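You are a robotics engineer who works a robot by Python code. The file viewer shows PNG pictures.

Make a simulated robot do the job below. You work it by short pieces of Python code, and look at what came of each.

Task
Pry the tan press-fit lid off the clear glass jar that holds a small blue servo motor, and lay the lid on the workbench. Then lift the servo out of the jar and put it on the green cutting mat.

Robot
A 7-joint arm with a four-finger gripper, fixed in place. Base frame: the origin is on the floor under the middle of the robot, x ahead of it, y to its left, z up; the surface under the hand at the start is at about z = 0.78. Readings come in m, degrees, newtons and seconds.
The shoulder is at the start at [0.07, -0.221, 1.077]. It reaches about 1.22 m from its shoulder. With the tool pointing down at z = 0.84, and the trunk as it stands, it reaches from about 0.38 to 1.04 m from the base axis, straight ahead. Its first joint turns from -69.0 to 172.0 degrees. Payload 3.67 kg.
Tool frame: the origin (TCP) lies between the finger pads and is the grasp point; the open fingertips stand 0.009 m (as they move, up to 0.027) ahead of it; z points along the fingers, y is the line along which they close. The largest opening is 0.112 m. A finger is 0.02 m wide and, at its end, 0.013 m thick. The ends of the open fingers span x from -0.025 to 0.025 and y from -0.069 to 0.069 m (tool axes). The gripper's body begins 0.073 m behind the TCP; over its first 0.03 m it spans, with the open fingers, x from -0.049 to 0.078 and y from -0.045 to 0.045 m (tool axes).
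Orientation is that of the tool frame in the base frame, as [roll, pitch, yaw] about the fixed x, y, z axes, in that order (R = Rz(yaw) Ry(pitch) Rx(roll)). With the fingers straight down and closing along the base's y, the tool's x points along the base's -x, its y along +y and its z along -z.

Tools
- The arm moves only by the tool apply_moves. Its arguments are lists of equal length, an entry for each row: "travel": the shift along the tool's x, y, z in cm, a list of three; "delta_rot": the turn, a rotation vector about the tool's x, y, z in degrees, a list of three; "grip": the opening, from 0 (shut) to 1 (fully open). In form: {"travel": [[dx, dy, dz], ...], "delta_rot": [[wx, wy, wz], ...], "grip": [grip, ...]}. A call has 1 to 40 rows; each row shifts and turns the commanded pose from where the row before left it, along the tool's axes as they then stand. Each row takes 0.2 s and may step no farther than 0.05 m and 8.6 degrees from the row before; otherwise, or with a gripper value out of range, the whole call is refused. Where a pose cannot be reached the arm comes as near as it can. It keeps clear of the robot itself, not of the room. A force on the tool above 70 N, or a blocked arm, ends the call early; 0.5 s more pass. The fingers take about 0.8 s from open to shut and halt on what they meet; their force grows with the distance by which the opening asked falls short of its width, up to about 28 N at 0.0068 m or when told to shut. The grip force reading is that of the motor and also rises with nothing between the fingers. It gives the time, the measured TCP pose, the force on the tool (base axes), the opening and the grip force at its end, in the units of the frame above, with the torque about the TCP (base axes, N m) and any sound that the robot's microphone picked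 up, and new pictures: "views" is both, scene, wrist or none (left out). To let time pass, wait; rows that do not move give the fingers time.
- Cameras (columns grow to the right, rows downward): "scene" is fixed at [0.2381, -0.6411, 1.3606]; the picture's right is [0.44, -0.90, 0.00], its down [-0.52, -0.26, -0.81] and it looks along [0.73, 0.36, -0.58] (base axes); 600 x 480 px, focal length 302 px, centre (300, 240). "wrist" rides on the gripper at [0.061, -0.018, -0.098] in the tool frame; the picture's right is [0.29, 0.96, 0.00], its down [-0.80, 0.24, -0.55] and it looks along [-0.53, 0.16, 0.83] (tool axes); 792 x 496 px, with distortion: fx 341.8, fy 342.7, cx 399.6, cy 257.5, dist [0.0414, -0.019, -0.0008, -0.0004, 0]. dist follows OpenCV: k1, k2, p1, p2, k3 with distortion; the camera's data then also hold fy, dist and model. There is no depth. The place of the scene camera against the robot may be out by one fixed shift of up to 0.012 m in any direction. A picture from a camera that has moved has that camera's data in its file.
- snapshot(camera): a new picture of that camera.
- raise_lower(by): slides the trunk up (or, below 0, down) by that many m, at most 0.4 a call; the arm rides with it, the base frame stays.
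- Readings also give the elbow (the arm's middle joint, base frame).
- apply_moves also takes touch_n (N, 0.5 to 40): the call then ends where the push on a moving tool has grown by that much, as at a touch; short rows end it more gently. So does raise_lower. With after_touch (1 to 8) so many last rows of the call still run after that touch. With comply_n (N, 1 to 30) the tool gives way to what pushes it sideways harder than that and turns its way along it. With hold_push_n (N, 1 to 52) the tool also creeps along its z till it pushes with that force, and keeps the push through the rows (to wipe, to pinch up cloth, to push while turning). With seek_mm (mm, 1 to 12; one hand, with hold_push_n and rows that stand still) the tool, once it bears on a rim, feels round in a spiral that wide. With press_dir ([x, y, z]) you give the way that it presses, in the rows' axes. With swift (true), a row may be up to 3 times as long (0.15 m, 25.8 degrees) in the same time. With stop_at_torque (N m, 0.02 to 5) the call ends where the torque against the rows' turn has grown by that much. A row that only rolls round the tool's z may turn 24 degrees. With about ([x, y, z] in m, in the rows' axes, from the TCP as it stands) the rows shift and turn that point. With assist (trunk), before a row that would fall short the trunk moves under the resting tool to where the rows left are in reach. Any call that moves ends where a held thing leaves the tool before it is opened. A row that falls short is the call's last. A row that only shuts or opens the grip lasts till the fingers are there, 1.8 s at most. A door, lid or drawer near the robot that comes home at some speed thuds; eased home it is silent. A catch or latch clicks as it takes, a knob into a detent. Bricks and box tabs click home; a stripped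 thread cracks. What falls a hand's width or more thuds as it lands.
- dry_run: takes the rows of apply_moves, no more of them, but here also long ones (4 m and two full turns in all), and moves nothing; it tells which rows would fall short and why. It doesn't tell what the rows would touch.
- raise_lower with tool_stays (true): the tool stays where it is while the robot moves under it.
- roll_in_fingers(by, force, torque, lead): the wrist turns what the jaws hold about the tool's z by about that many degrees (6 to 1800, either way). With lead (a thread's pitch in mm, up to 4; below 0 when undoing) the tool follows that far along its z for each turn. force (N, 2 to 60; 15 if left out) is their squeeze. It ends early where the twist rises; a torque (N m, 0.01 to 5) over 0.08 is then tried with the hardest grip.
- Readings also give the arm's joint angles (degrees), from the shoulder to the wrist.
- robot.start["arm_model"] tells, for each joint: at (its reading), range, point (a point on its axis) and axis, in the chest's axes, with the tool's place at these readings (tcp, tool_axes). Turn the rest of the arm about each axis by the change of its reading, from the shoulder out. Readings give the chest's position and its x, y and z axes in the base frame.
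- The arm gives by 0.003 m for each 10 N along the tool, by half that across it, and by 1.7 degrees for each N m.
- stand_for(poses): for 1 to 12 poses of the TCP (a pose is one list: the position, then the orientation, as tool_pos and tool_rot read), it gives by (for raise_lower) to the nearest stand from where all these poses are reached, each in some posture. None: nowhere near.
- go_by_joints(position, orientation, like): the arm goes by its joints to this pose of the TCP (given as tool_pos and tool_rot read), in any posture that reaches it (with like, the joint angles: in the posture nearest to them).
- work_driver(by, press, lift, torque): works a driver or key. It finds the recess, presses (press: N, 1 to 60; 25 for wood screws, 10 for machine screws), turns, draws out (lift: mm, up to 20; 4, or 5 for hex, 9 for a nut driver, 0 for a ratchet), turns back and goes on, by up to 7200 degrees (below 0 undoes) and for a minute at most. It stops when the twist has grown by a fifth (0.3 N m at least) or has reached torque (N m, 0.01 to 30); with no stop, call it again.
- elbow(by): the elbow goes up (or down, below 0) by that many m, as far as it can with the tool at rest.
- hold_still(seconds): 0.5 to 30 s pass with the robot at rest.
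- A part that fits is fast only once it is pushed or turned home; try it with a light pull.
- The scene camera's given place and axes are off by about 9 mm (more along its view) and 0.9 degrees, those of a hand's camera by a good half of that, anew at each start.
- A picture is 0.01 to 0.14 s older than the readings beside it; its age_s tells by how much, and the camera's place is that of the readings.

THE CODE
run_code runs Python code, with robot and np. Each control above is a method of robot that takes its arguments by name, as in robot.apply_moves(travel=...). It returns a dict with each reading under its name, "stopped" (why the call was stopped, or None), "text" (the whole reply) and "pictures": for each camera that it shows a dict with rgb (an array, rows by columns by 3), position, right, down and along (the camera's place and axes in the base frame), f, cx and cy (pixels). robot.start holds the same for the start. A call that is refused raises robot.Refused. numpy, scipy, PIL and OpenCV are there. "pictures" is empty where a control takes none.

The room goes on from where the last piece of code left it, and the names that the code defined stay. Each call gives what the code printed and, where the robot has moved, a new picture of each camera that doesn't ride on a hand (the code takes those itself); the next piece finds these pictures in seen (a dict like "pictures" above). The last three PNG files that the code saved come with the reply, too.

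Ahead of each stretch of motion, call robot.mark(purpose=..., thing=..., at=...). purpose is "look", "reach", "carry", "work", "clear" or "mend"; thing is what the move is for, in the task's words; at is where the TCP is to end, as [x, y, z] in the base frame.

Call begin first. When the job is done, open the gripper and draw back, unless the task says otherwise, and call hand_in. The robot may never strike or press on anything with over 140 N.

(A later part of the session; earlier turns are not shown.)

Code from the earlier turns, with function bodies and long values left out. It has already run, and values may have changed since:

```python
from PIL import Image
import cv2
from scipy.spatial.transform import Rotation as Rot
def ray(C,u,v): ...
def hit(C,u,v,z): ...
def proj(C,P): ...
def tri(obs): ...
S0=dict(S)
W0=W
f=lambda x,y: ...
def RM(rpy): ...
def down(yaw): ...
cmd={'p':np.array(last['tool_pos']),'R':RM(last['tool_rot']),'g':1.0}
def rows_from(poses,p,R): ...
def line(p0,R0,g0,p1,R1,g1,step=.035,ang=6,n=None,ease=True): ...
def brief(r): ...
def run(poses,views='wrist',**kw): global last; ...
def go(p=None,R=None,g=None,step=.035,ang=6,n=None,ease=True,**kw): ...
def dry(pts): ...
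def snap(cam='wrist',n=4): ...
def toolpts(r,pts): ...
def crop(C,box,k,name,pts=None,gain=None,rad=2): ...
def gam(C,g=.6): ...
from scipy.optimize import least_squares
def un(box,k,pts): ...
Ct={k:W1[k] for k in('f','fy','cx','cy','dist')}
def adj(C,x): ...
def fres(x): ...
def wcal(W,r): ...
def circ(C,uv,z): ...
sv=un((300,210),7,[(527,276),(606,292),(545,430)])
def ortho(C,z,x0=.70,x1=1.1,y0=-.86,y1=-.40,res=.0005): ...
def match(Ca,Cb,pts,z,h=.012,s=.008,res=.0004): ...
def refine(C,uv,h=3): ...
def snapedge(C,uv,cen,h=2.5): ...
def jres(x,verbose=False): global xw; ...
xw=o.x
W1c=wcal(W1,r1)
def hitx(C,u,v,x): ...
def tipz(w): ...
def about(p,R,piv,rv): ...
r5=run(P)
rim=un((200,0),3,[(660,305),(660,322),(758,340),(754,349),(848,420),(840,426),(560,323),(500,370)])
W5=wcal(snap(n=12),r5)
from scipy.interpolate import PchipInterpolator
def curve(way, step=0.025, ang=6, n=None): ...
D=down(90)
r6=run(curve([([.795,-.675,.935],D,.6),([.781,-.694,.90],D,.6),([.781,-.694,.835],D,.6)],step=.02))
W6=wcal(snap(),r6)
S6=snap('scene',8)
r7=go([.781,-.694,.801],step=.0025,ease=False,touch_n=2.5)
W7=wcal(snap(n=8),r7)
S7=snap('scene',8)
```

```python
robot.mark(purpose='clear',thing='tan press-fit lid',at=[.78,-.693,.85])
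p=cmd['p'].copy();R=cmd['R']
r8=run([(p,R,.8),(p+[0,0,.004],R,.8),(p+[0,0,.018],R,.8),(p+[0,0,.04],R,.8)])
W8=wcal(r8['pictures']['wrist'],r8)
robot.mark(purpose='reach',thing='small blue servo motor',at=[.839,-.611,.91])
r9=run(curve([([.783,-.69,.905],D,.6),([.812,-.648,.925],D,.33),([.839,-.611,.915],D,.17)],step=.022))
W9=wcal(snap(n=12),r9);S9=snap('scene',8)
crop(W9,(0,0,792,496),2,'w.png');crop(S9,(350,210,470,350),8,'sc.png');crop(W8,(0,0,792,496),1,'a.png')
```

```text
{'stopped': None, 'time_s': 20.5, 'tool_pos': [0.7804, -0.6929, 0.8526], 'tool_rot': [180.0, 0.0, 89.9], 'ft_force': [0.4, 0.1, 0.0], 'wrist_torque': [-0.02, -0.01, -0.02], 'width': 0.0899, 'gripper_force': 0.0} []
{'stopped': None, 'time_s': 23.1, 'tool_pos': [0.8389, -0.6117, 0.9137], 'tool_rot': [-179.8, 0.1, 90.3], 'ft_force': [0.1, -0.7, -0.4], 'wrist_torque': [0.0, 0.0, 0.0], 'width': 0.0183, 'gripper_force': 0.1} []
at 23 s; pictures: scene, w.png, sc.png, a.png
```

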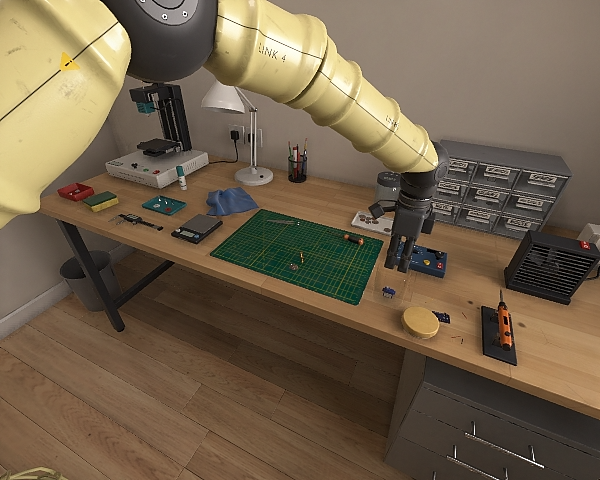

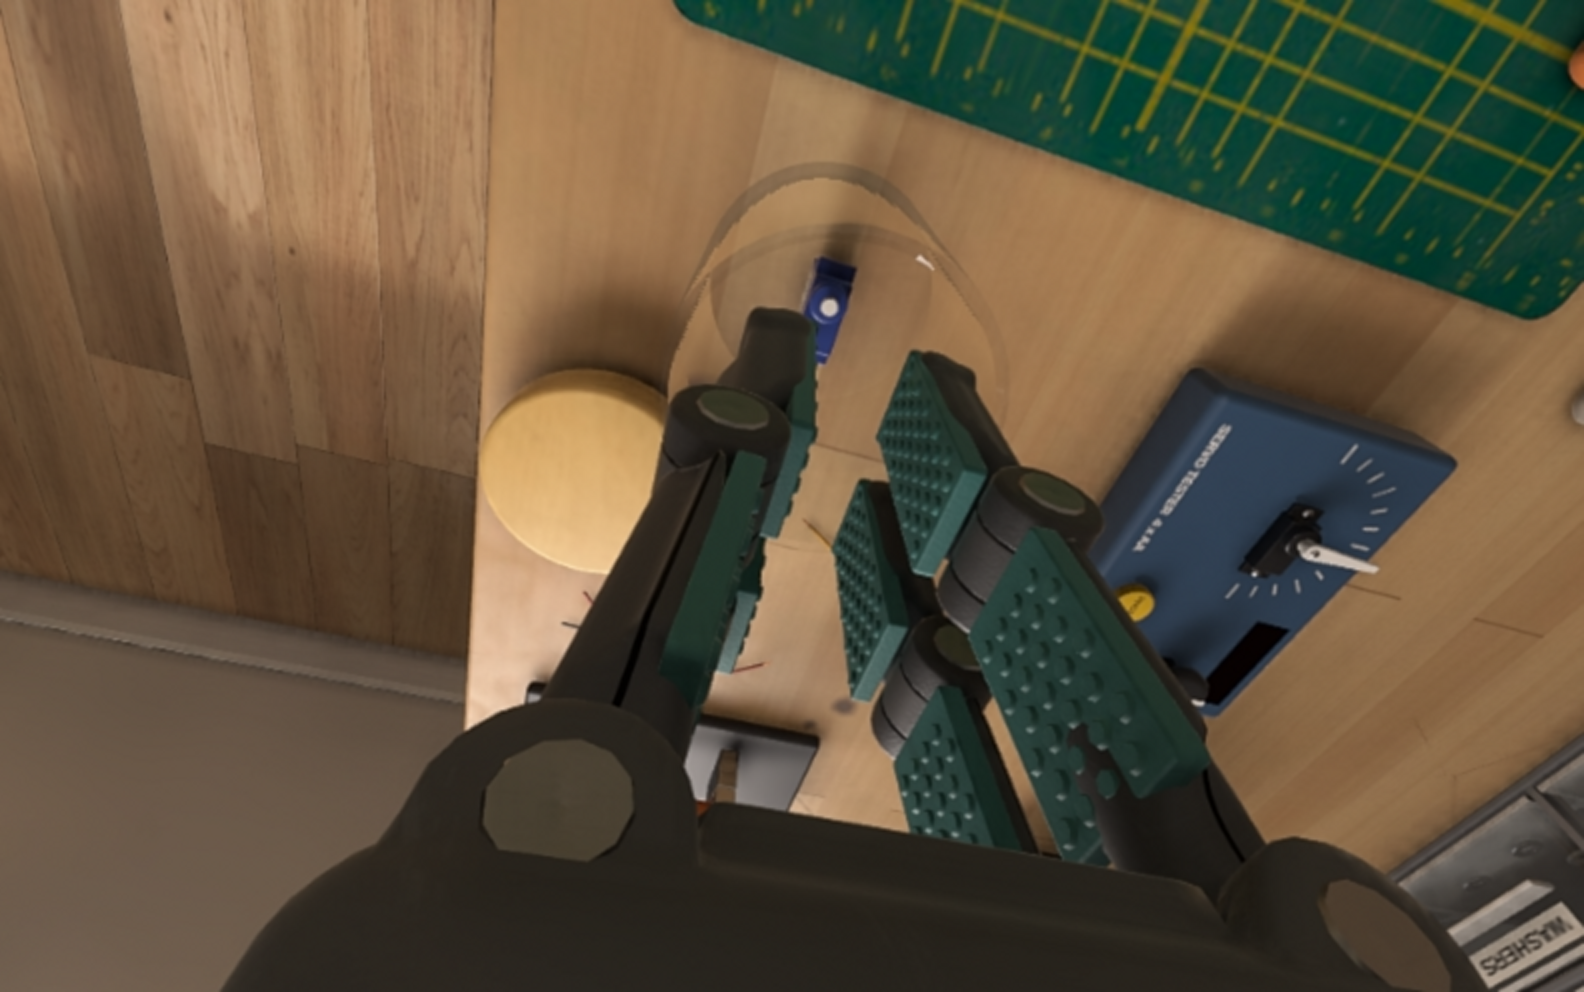

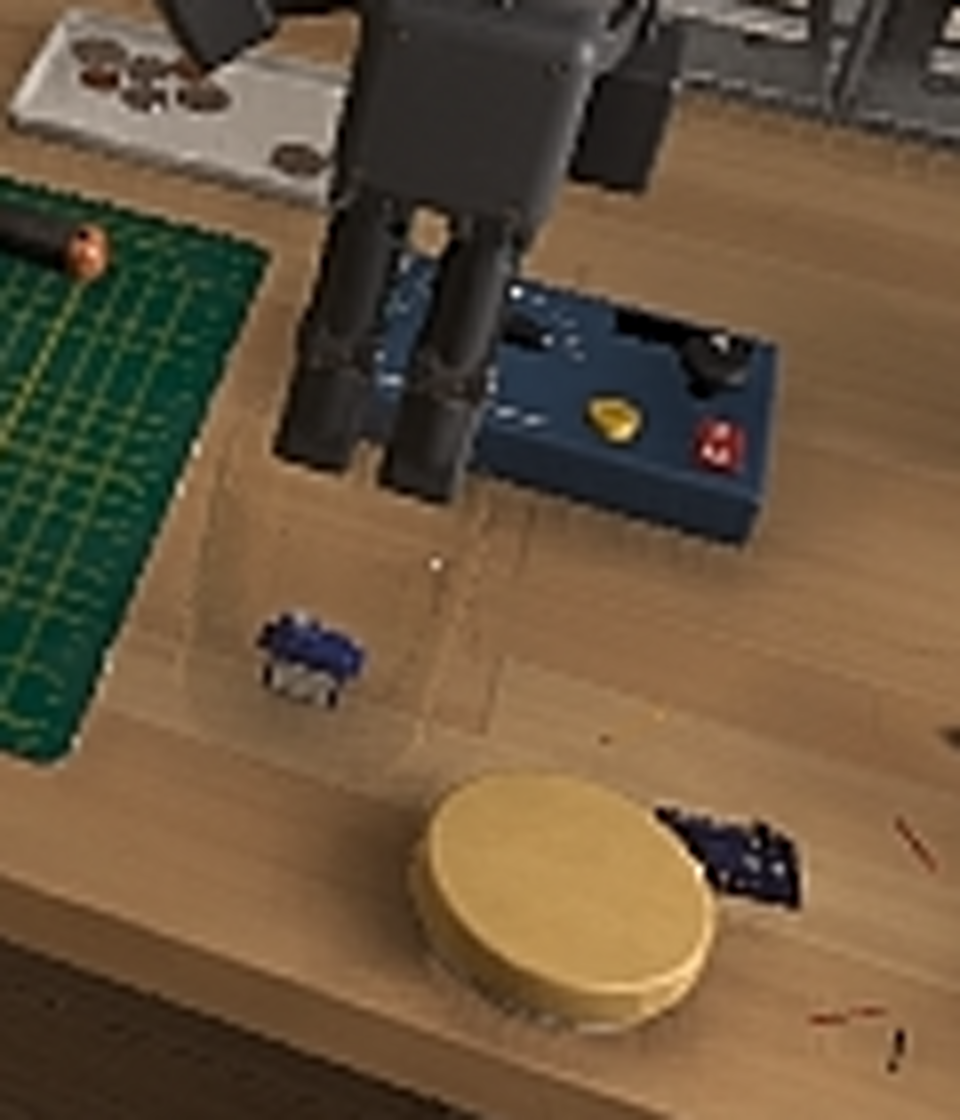

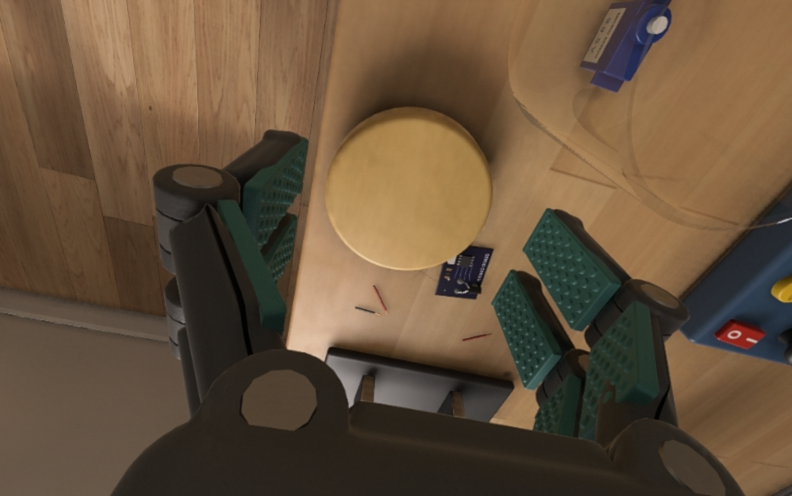

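```python
def hp(C,s=6,g=8):
    D_=dict(C);a=C['rgb'].astype(np.float32);D_['rgb']=((cv2.GaussianBlur(a,(0,0),.5)-cv2.medianBlur(C['rgb'],15))*g+128).clip(0,255).astype(np.uint8);return D_
crop(hp(W9),(320,70,520,290),6,'a.png')
crop(hp(W8,g=6),(490,0,792,250),4,'b.png')
crop(gam(W9,.5),(240,140,680,450),3,'c.png')
# servo points
h=lambda x,y:(x/2-.5,y/2-.5)
print('shaft',tri([(W9,*h(829,307)),(W6,*h(1412,45)),(W7,*h(1537,45)),(W1c,*sv[2])]))
print('bottom corner',tri([(W6,*h(1212,139)),(W7,*h(1275,153)),(W8,581,66)]))
print('top corner',tri([(W6,*h(1333,174)),(W7,*h(1428,196)),(W8,631,82),(W9,*h(830,355))]))
```

```text
shaft (array([ 0.8394, -0.6051,  0.8137]), [array([-1.1,  0.4]), array([-1.1,  0.4]), array([ 2.7, -0.3]), array([ 0.5, -0.3])])
bottom corner (array([ 0.8352, -0.6219,  0.7838]), [array([-0.7,  1.1]), array([0.1, 0.2]), array([ 0.6, -1.1])])
top corner (array([ 0.8464, -0.6219,  0.8048]), [array([-1.2,  0.9]), array([0.1, 0.5]), array([ 0.8, -2.3]), array([0.3, 0.7])])
at 23 s; pictures: a.png, b.png, c.png
```

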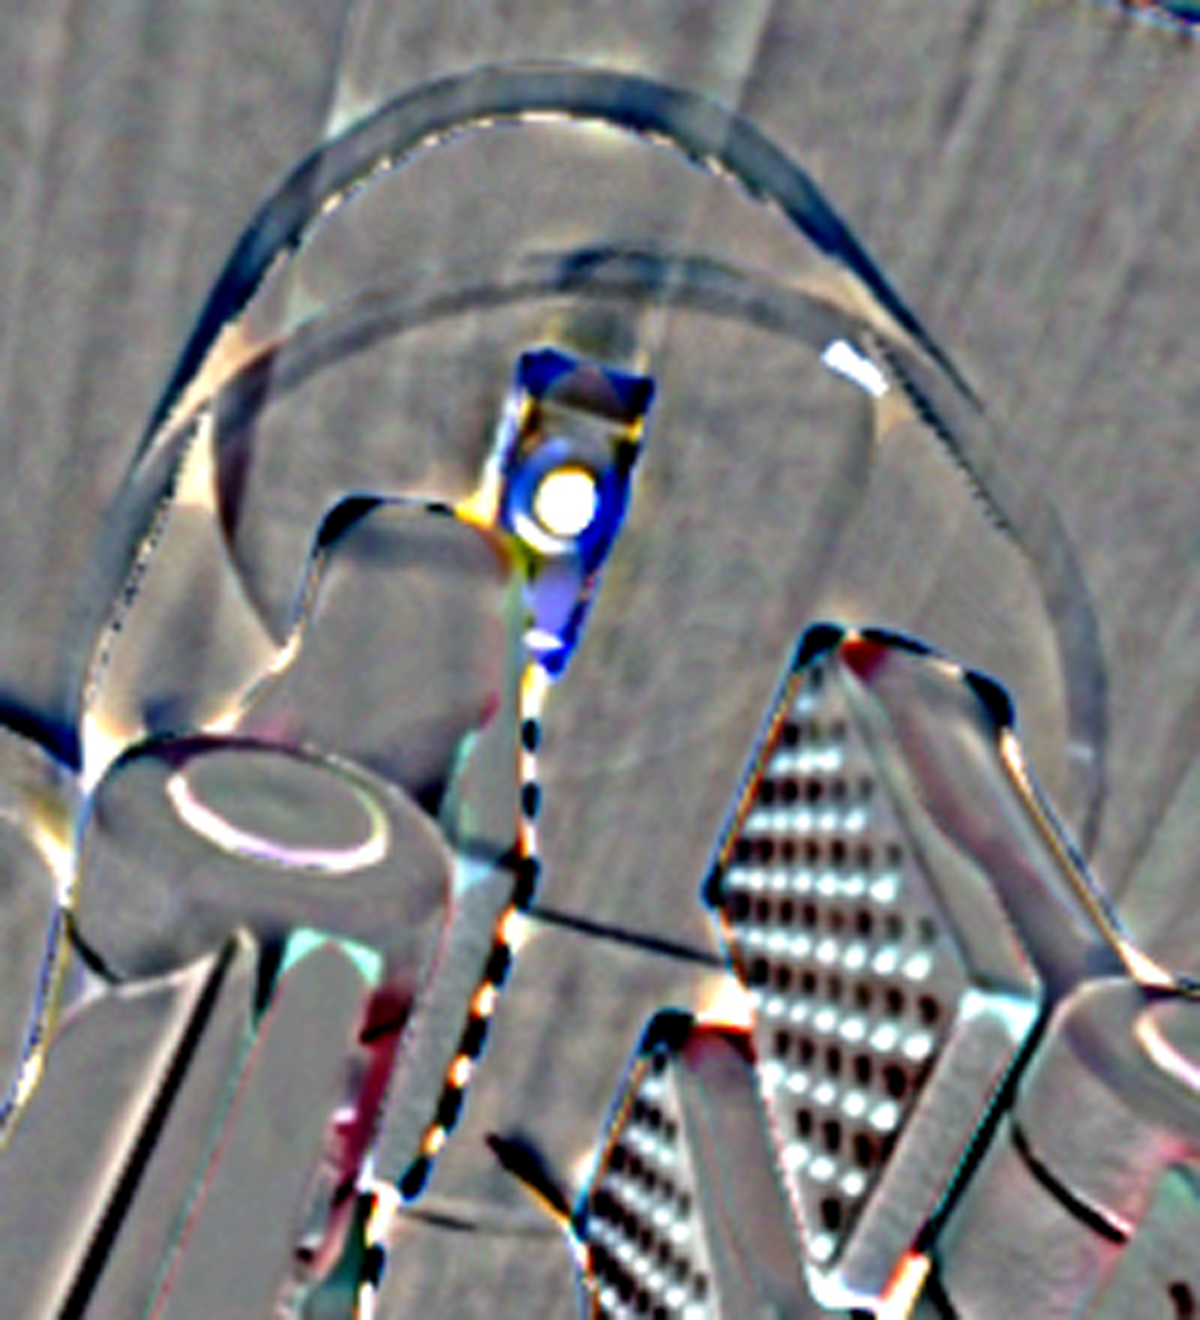

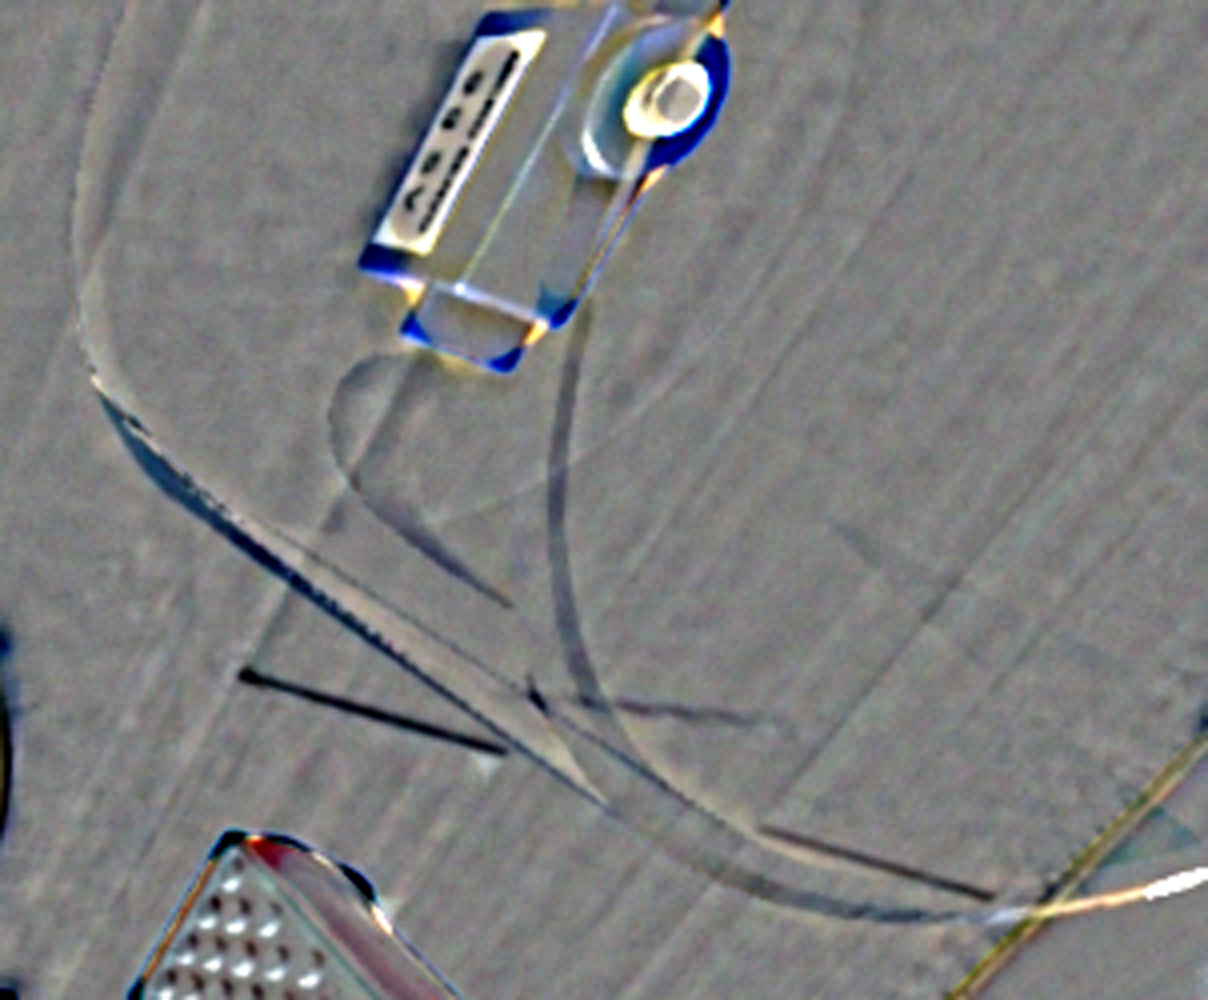

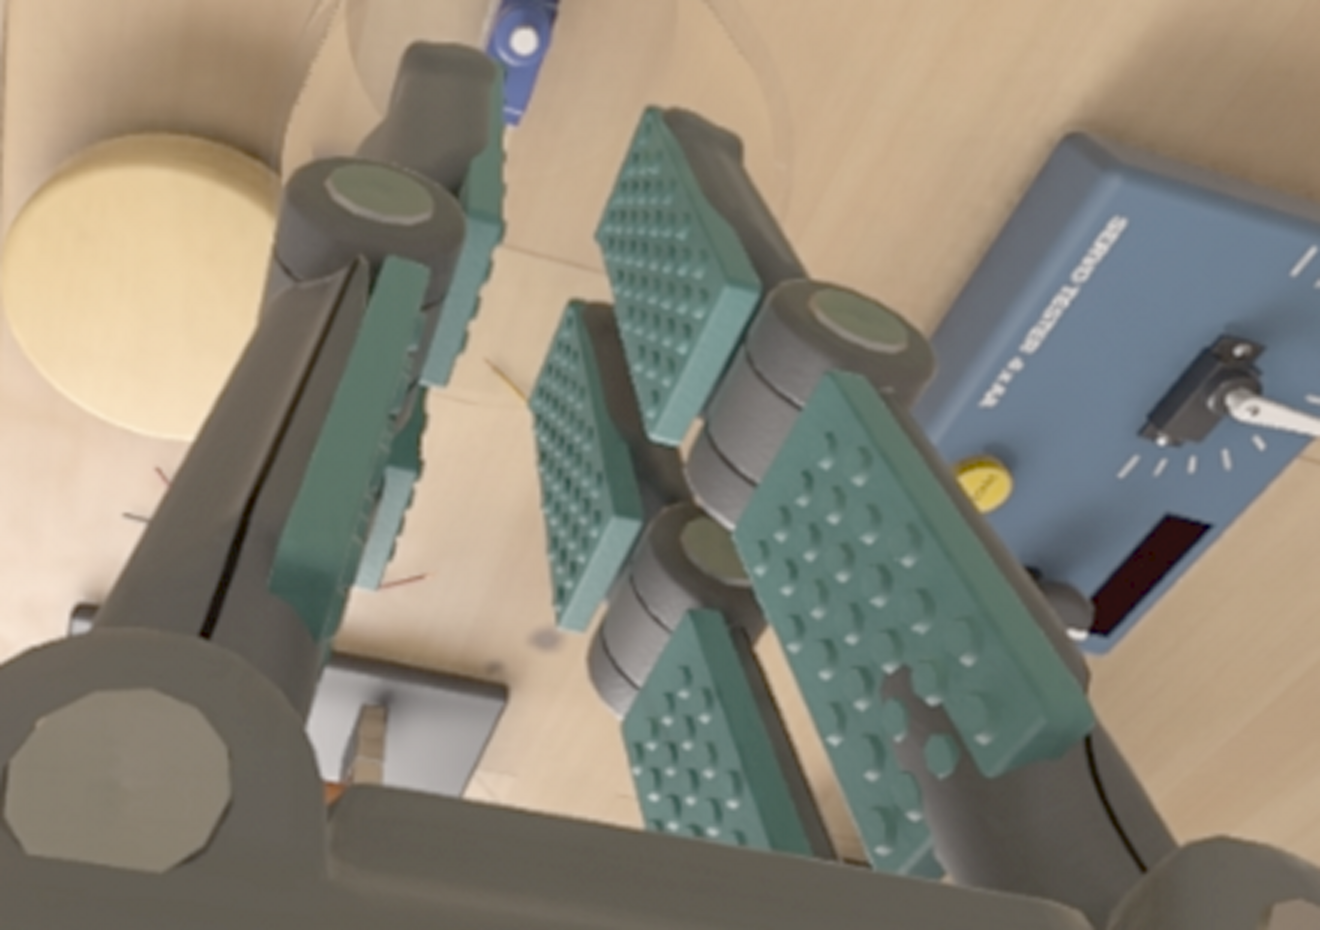

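```python
in9=un((320,70),6,[(290,378),(400,322),(520,292),(640,285),(740,312),(826,358),(880,398),(1010,530),(1055,640),(1070,750),(1060,830),(470,1228),(550,1231)][:-2])
out9=un((320,70),6,[(280,340),(400,284),(520,255),(630,246),(740,270),(840,315),(1070,570),(1103,670),(1106,760),(1092,850),(58,690),(80,600)])
in8=un((490,0),4,[(594,310),(576,400),(567,500),(572,590),(596,680),(680,790),(850,900)][:-2])
out8=un((490,0),4,[(573,310),(555,400),(546,500),(551,590),(575,680),(740,888),(850,920),(950,925)])
def rres(x):
    cx,cy,z,ri,ro=x;R=[]
    for C,uv,rr in((W9,in9,ri),(W9,out9,ro),(W8,in8,ri),(W8,out8,ro)):
        R+=[(np.linalg.norm(hit(C,*p,z)[:2]-[cx,cy])-rr)*1000 for p in uv]
    return np.array(R)
o=least_squares(rres,[.839,-.611,.87,.036,.039]);print(o.x,o.fun.round(1));rimfit=o.x
for z in(.868,.87,.872):print(z,circ(W9,in9,z),circ(W9,out9,z))
Cc=adj(Ct,xw)
q=un((240,140),3,[(380,192),(858,319),(288,188),(463,222),(934,365),(775,295),(655,107),(503,68),(98,622),(205,634),(258,325),(362,260),(1175,850),(1090,745),(1145,870)])
for x in(.026,.025,.024,.02,.015):
    print(x);print(np.array([hitx(Cc,*p,x)[1:] for p in q]).T)
```

```text
[ 0.8397 -0.6105  0.8738  0.0372  0.0392] [-0.   0.1  0.2  0.6  0.2 -0.4 -0.8 -0.4 -0.5 -0.4 -0.6  0.3  0.2  0.4
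  0.8  0.5  0.2 -0.1  0.3  0.2  0.1 -0.9 -0.7  0.4  0.4  0.4  0.4  0.4
 -0.5 -0.5 -0.5 -0.5 -0.6  0.6  0.6  0.3]
0.868 (array([ 0.8403, -0.613 ,  0.0386]), np.float64(0.0003)) (array([ 0.841 , -0.6119,  0.0403]), np.float64(0.0002))
0.87 (array([ 0.8399, -0.6121,  0.038 ]), np.float64(0.0003)) (array([ 0.8406, -0.611 ,  0.0397]), np.float64(0.0002))
0.872 (array([ 0.8396, -0.6112,  0.0375]), np.float64(0.0003)) (array([ 0.8403, -0.6102,  0.0391]), np.float64(0.0002))
0.026
[[-0.0222  0.0219 -0.0294 -0.015   0.0274  0.0139  0.009  -0.0105 -0.0308
  -0.0263 -0.0283 -0.0226  0.0221  0.0205  0.0195]
 [-0.0213 -0.0215 -0.0249 -0.0227 -0.0265 -0.021   0.0216  0.0197 -0.0694
  -0.069  -0.0446 -0.0332 -0.0708 -0.0652 -0.0722]]
0.025
[[-0.0221  0.0231 -0.0295 -0.0147  0.0288  0.0149  0.01   -0.0101 -0.0309
  -0.0263 -0.0284 -0.0226  0.0234  0.0218  0.0207]
 [-0.0192 -0.0194 -0.0229 -0.0207 -0.0245 -0.0189  0.0249  0.0229 -0.0686
  -0.0682 -0.0431 -0.0314 -0.07   -0.0643 -0.0715]]
0.024
[[-0.022   0.0244 -0.0296 -0.0145  0.0302  0.0159  0.0109 -0.0097 -0.0311
  -0.0264 -0.0285 -0.0225  0.0247  0.023   0.0219]
 [-0.0171 -0.0173 -0.0209 -0.0186 -0.0226 -0.0168  0.0281  0.0261 -0.0678
  -0.0674 -0.0417 -0.0296 -0.0692 -0.0633 -0.0707]]
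0.02
[[-0.0218  0.0294 -0.0301 -0.0134  0.0357  0.0201  0.0145 -0.0082 -0.0317
  -0.0265 -0.0288 -0.0223  0.0297  0.0278  0.0266]
 [-0.0087 -0.0089 -0.0129 -0.0104 -0.0147 -0.0084  0.0411  0.0388 -0.0645
  -0.0641 -0.0358 -0.0225 -0.0661 -0.0596 -0.0678]]
0.015
[[-0.0214  0.0356 -0.0307 -0.0121  0.0427  0.0253  0.019  -0.0063 -0.0325
  -0.0267 -0.0293 -0.022   0.036   0.0339  0.0326]
 [ 0.0018  0.0015 -0.0029 -0.0001 -0.0049  0.0021  0.0573  0.0548 -0.0605
  -0.06   -0.0284 -0.0136 -0.0622 -0.055  -0.0641]]
at 23 s; pictures: none, as the robot has not moved
```

```python
ims=[]
for C in (W9,W8,W6,W7):
    A,xs,ys=ortho(gam(C,.7),.8052,.825,.855,-.635,-.585,.0001);A=A.copy()
    for x in(.834,.840,.846):cv2.line(A,(int(round((x-.825)/.0001)),0),(int(round((x-.825)/.0001)),499),(255,0,0),1)
    cv2.line(A,(0,260),(299,260),(255,0,0),1);ims.append(A)
Image.fromarray(np.hstack(ims)).save('o.png')
```

```text
at 23 s; pictures: o.png
```

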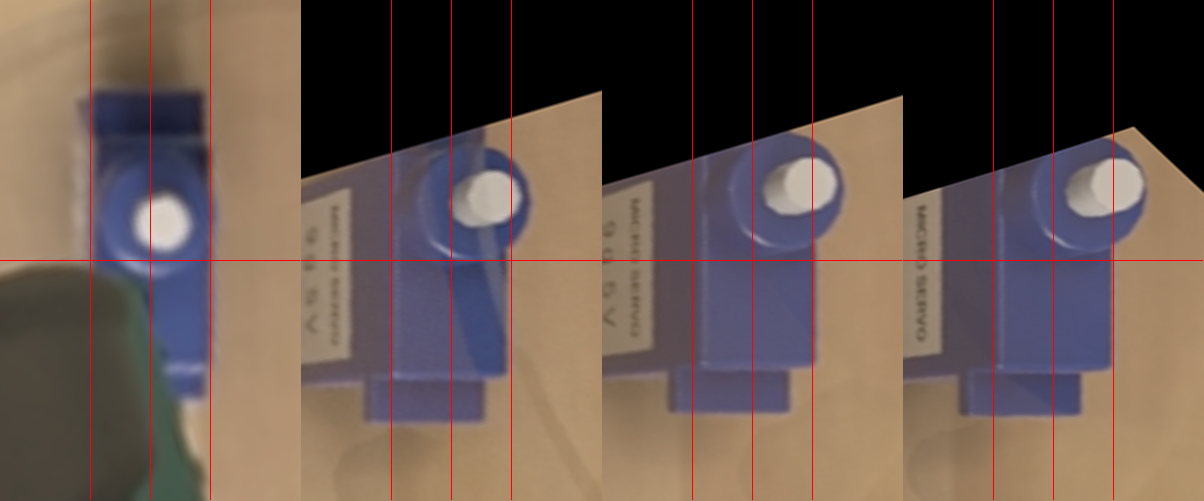

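```python
robot.mark(purpose='reach',thing='small blue servo motor',at=[.840,-.6107,.827])
r10=go([.8401,-.6104,.8625],D,.128,step=.012)
def look(r,tag=''):
    W=wcal(snap(n=10),r);S=snap('scene',6)
    crop(gam(W,.75),(260,20,600,400),3,'w.png');crop(S,(360,230,440,320),12,'sc.png');crop(hp(W),(270,50,570,350),4,'a.png')
    return W,S
W10,S10=look(r10)
```

```text
{'stopped': None, 'time_s': 24.7, 'tool_pos': [0.8397, -0.6115, 0.863], 'tool_rot': [-179.7, 0.0, 90.3], 'ft_force': [0.5, 0.9, 0.5], 'wrist_torque': [-0.05, -0.01, -0.01], 'width': 0.0154, 'gripper_force': 0.1} []
at 25 s; pictures: scene, w.png, sc.png, a.png
```

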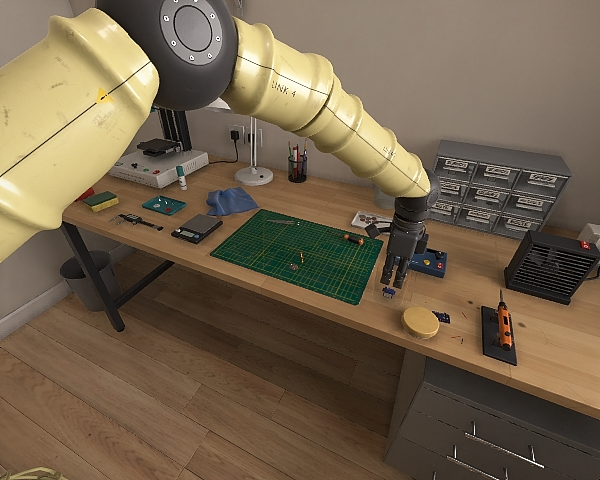

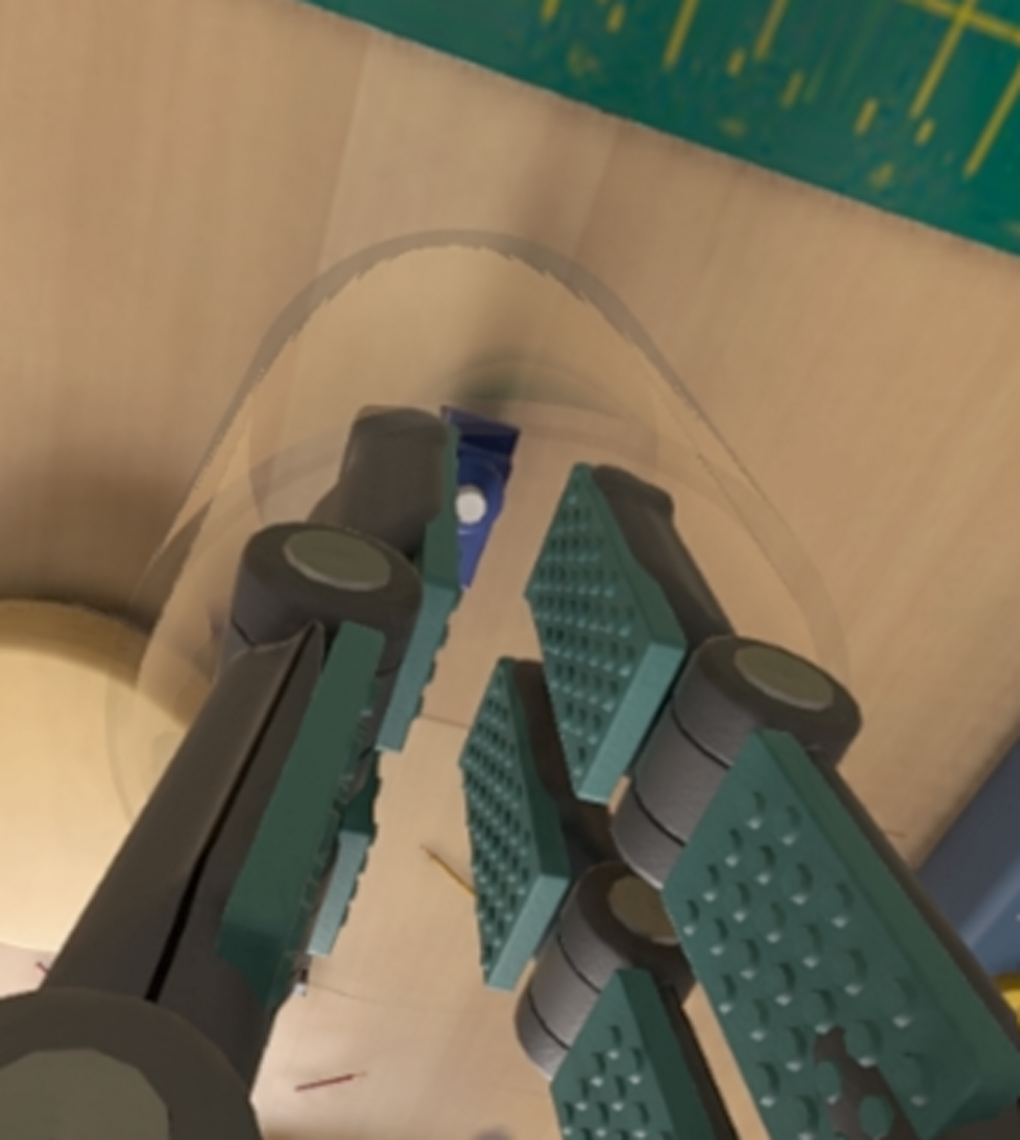

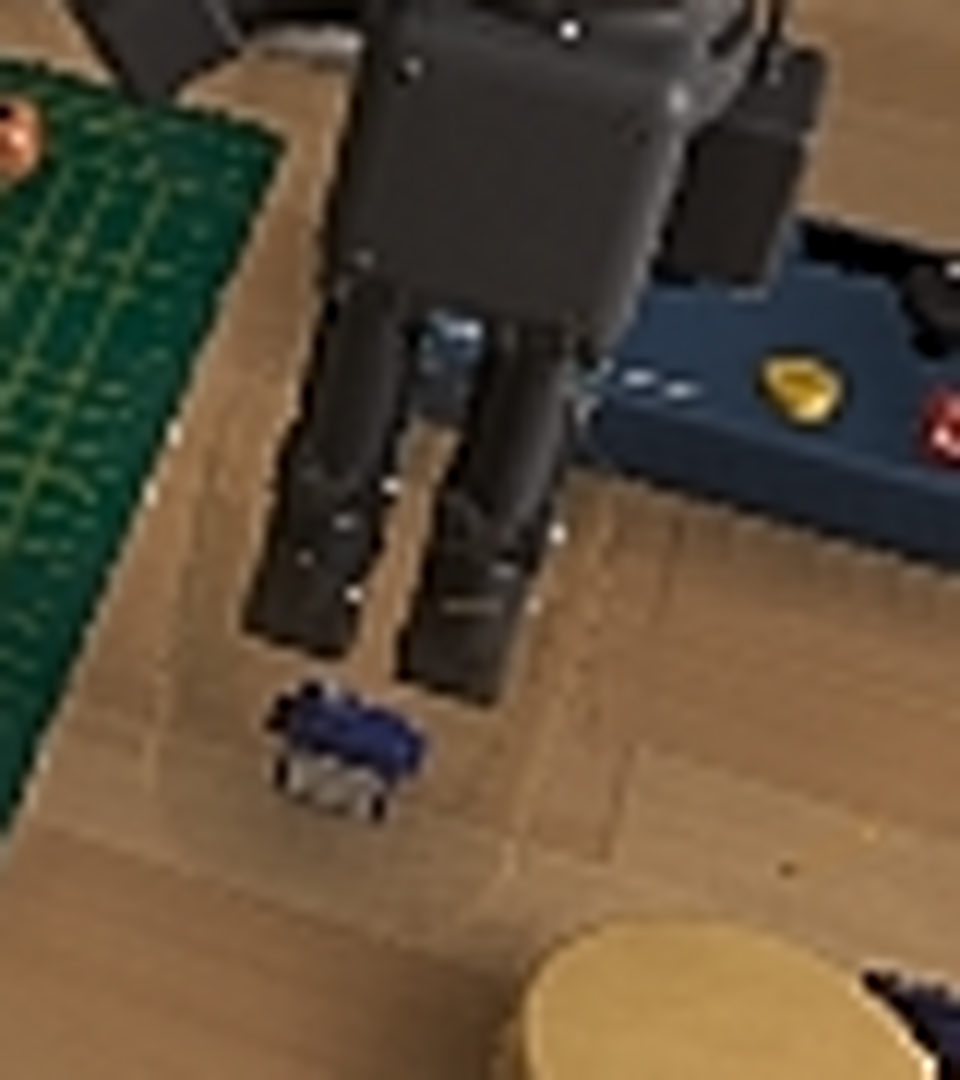

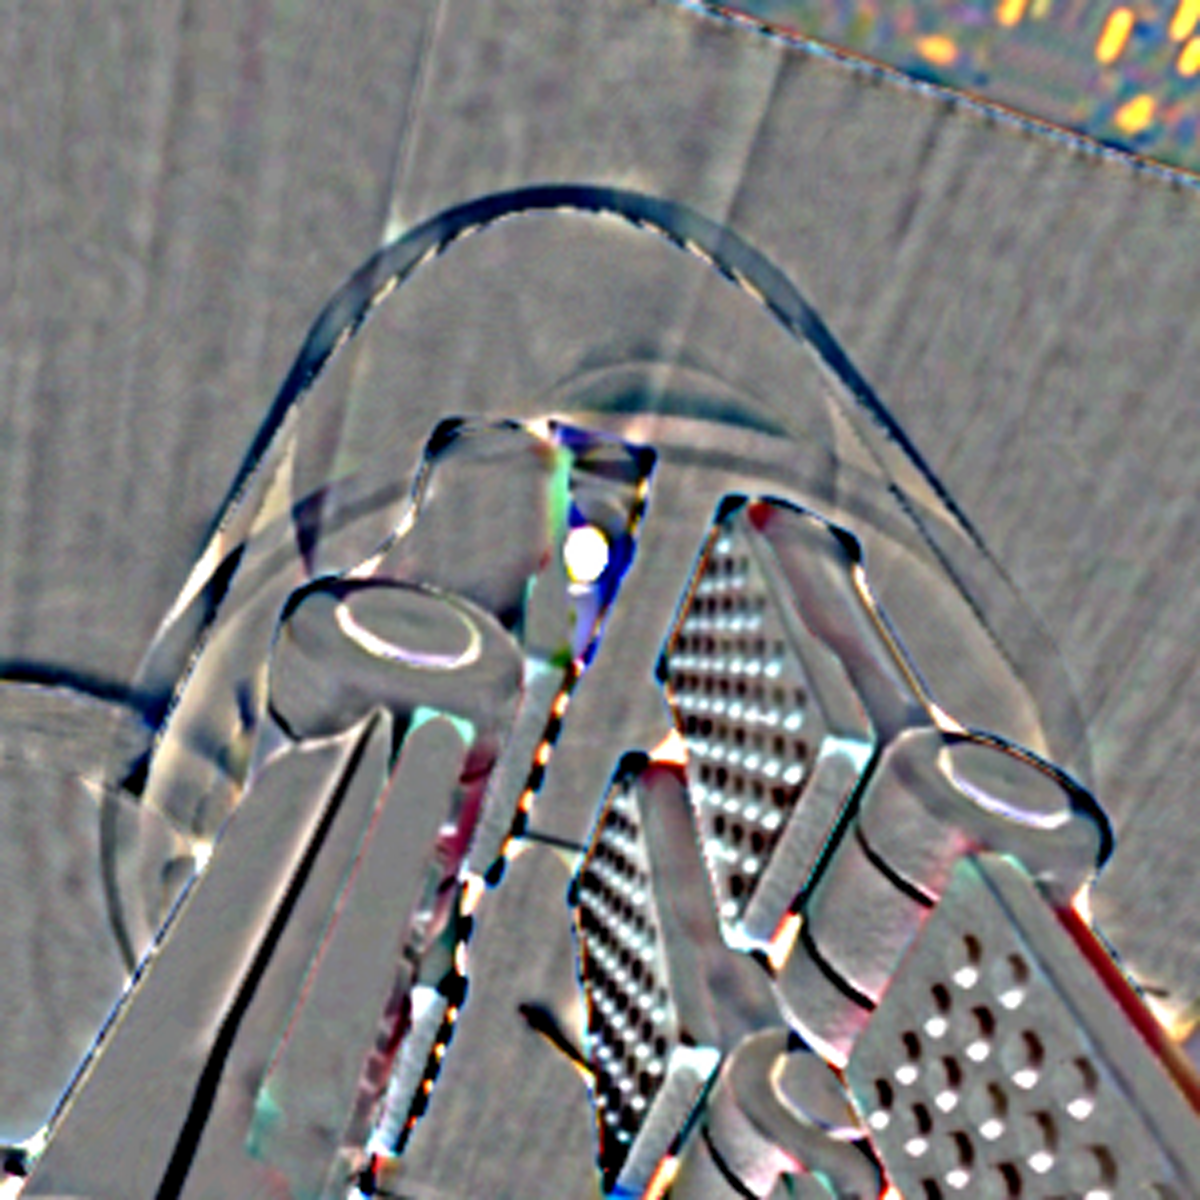

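```python
in10=un((270,50),4,[(145,790),(170,715),(215,640),(290,565),(390,508),(700,463),(800,495),(900,555),(1000,665),(1045,745),(142,860)])
out10=un((270,50),4,[(100,830),(108,900),(128,965),(300,500),(600,413),(700,418),(800,443),(1080,690),(1095,770)])
for z in(.871,.873,.875):print(z,circ(W10,in10,z),circ(W10,out10,z))
print('far rim',[hit(W10,*p,.873) for p in un((260,20),3,[(330,988),(400,1000)])])
print('shaft',hit(W10,*un((270,50),4,[(587,553)])[0],.8137))
print('flange',[hit(W10,*p,.801) for p in un((260,20),3,[(519,431),(448,411)])])
print('tips',[hitx(Cc,*p,.0247) for p in un((260,20),3,[(578,463),(456,428)])],[hitx(Cc,*p,.005) for p in un((260,20),3,[(525,594)])])
print(robot.snapshot(camera='wrist')['text'])
```

```text
0.871 (array([ 0.8404, -0.6121,  0.0372]), np.float64(0.0002)) (array([ 0.8408, -0.6122,  0.0407]), np.float64(0.0001))
0.873 (array([ 0.8399, -0.6107,  0.0364]), np.float64(0.0002)) (array([ 0.8402, -0.6108,  0.0399]), np.float64(0.0001))
0.875 (array([ 0.8393, -0.6093,  0.0356]), np.float64(0.0002)) (array([ 0.8397, -0.6095,  0.039 ]), np.float64(0.0001))
far rim [array([ 0.8334, -0.6498,  0.873 ]), array([ 0.8426, -0.6494,  0.873 ])]
shaft [ 0.84   -0.605   0.8137]
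flange [array([ 0.8457, -0.5958,  0.801 ]), array([ 0.8339, -0.596 ,  0.801 ])]
tips [array([0.0247, 0.0079, 0.0255]), array([ 0.0247, -0.0083,  0.0253])] [array([0.005 , 0.008 , 0.0265])]
taken
at 25 s; pictures: none, as the robot has not moved
```

```python
p1=cmd['p']+[.0003,.0007,-.003]
P=line(cmd['p'],cmd['R'],.128,p1,RM([179.9,0,89.9]),.128,n=2,ease=False)
P+=line(p1,P[-1][1],.128,[p1[0],p1[1],.8255],P[-1][1],.128,step=.0017,ease=False)
r11=run(P,touch_n=2.5)
W11,S11=look(r11)
```

```text
{'stopped': None, 'time_s': 29.7, 'tool_pos': [0.8391, -0.6099, 0.8252], 'tool_rot': [-179.7, 0.0, 90.3], 'ft_force': [0.3, -0.2, 0.5], 'wrist_torque': [-0.02, 0.01, 0.03], 'width': 0.0154, 'gripper_force': 0.0} []
at 30 s; pictures: scene, w.png, sc.png, a.png
```

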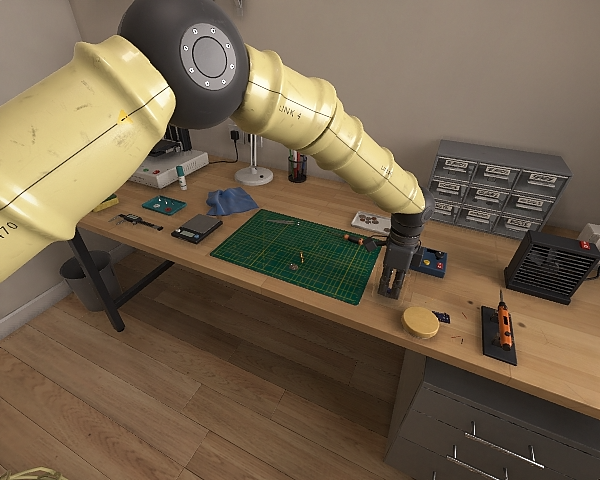

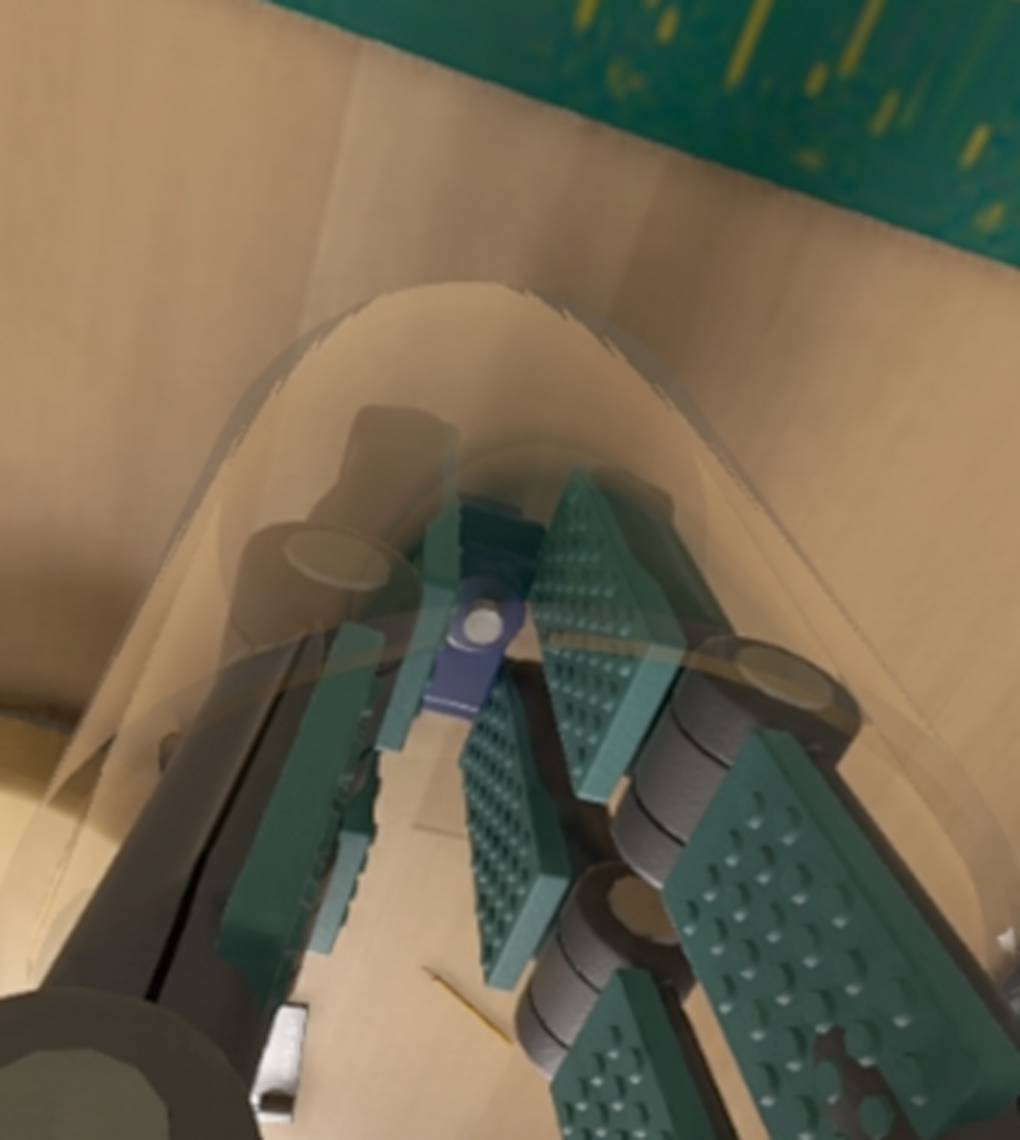

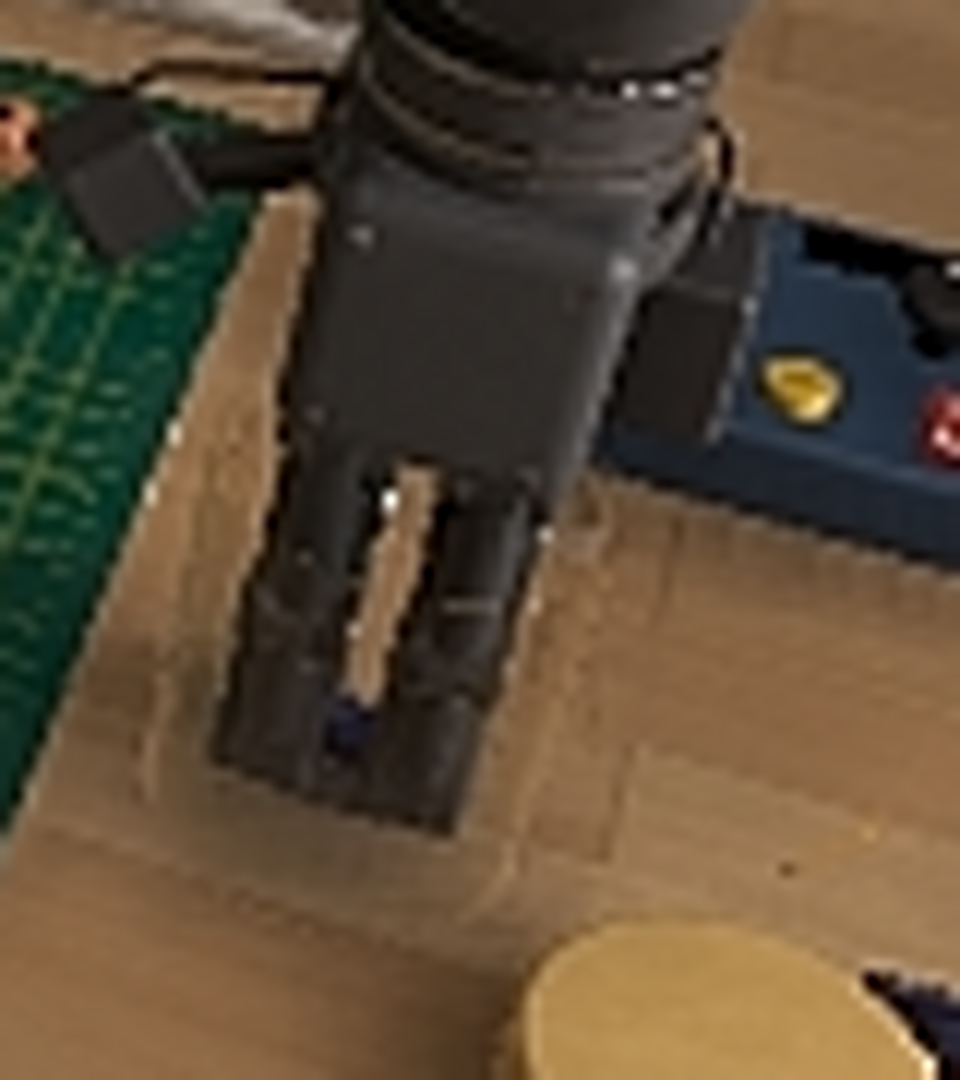

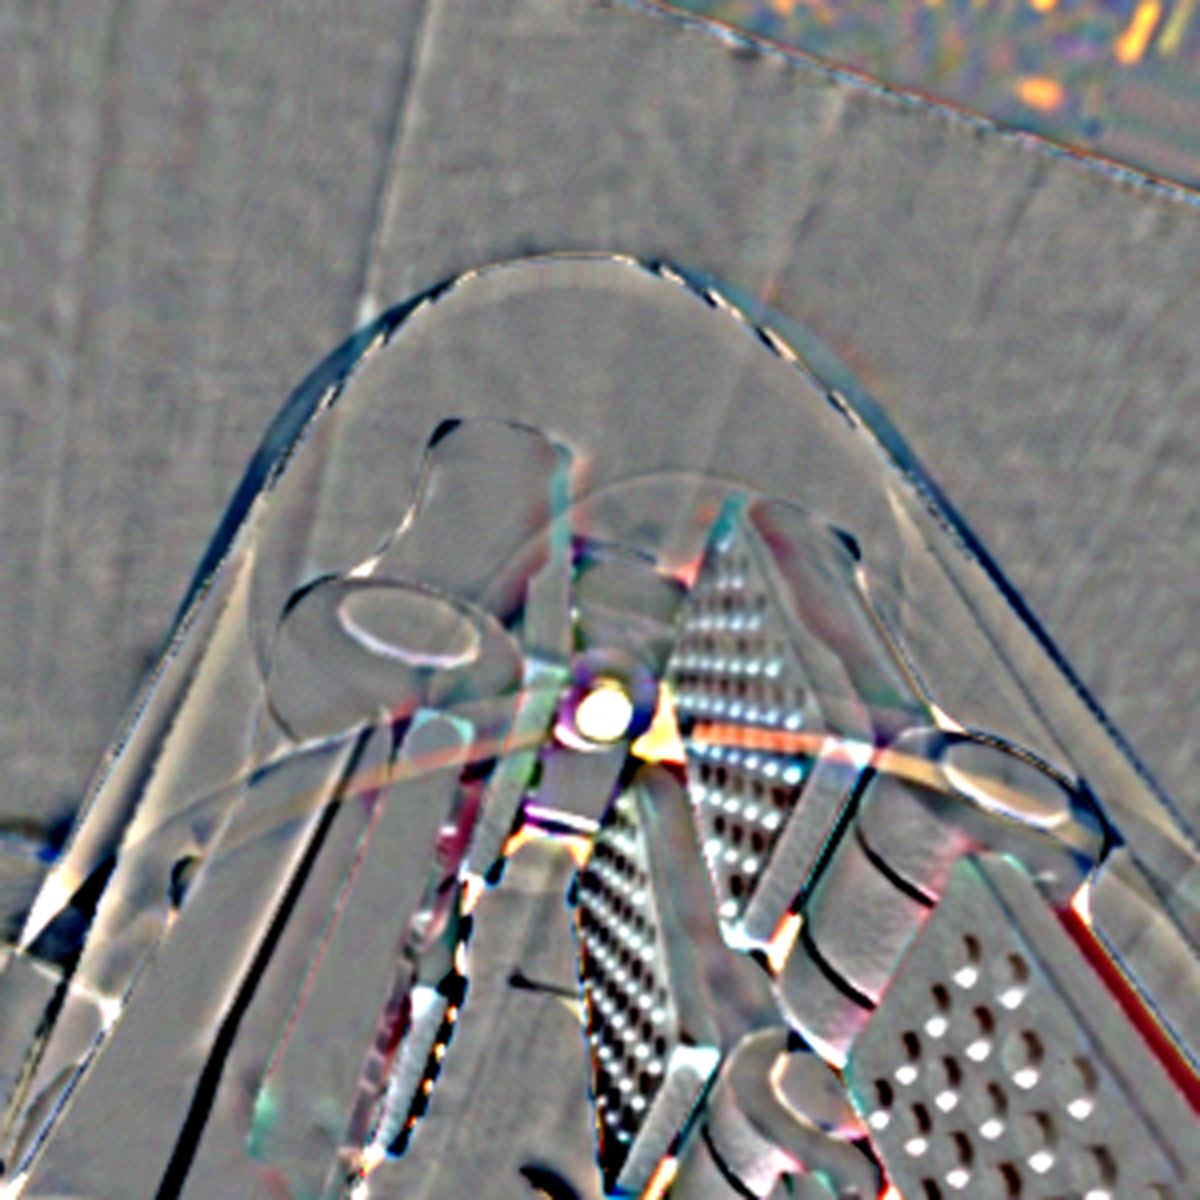

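```python
p=cmd['p']+[.0006,-.0003,0];R=cmd['R']
r12=run([(p,R,.06)]*4)
if .007<r12['width']<.0135 and r12['gripper_force']>4:
    robot.mark(purpose='carry',thing='small blue servo motor',at=[.87,-.46,.824])
    r13=go([p[0],p[1],.868],step=.005)
    W13,S13=look(r13)
else: look(r12)
```

```text
{'stopped': None, 'time_s': 30.8, 'tool_pos': [0.8403, -0.6098, 0.826], 'tool_rot': [180.0, -0.3, 90.4], 'ft_force': [1.1, 0.5, 0.5], 'wrist_torque': [0.01, 0.0, 0.01], 'width': 0.0123, 'gripper_force': 16.8} []
{'stopped': None, 'time_s': 33.6, 'tool_pos': [0.8386, -0.6091, 0.8696], 'tool_rot': [179.9, -0.2, 90.4], 'ft_force': [-0.1, -0.4, -0.3], 'wrist_torque': [0.01, -0.02, 0.01], 'width': 0.0123, 'gripper_force': 17.2} []
at 34 s; pictures: scene, w.png, sc.png, a.png
```

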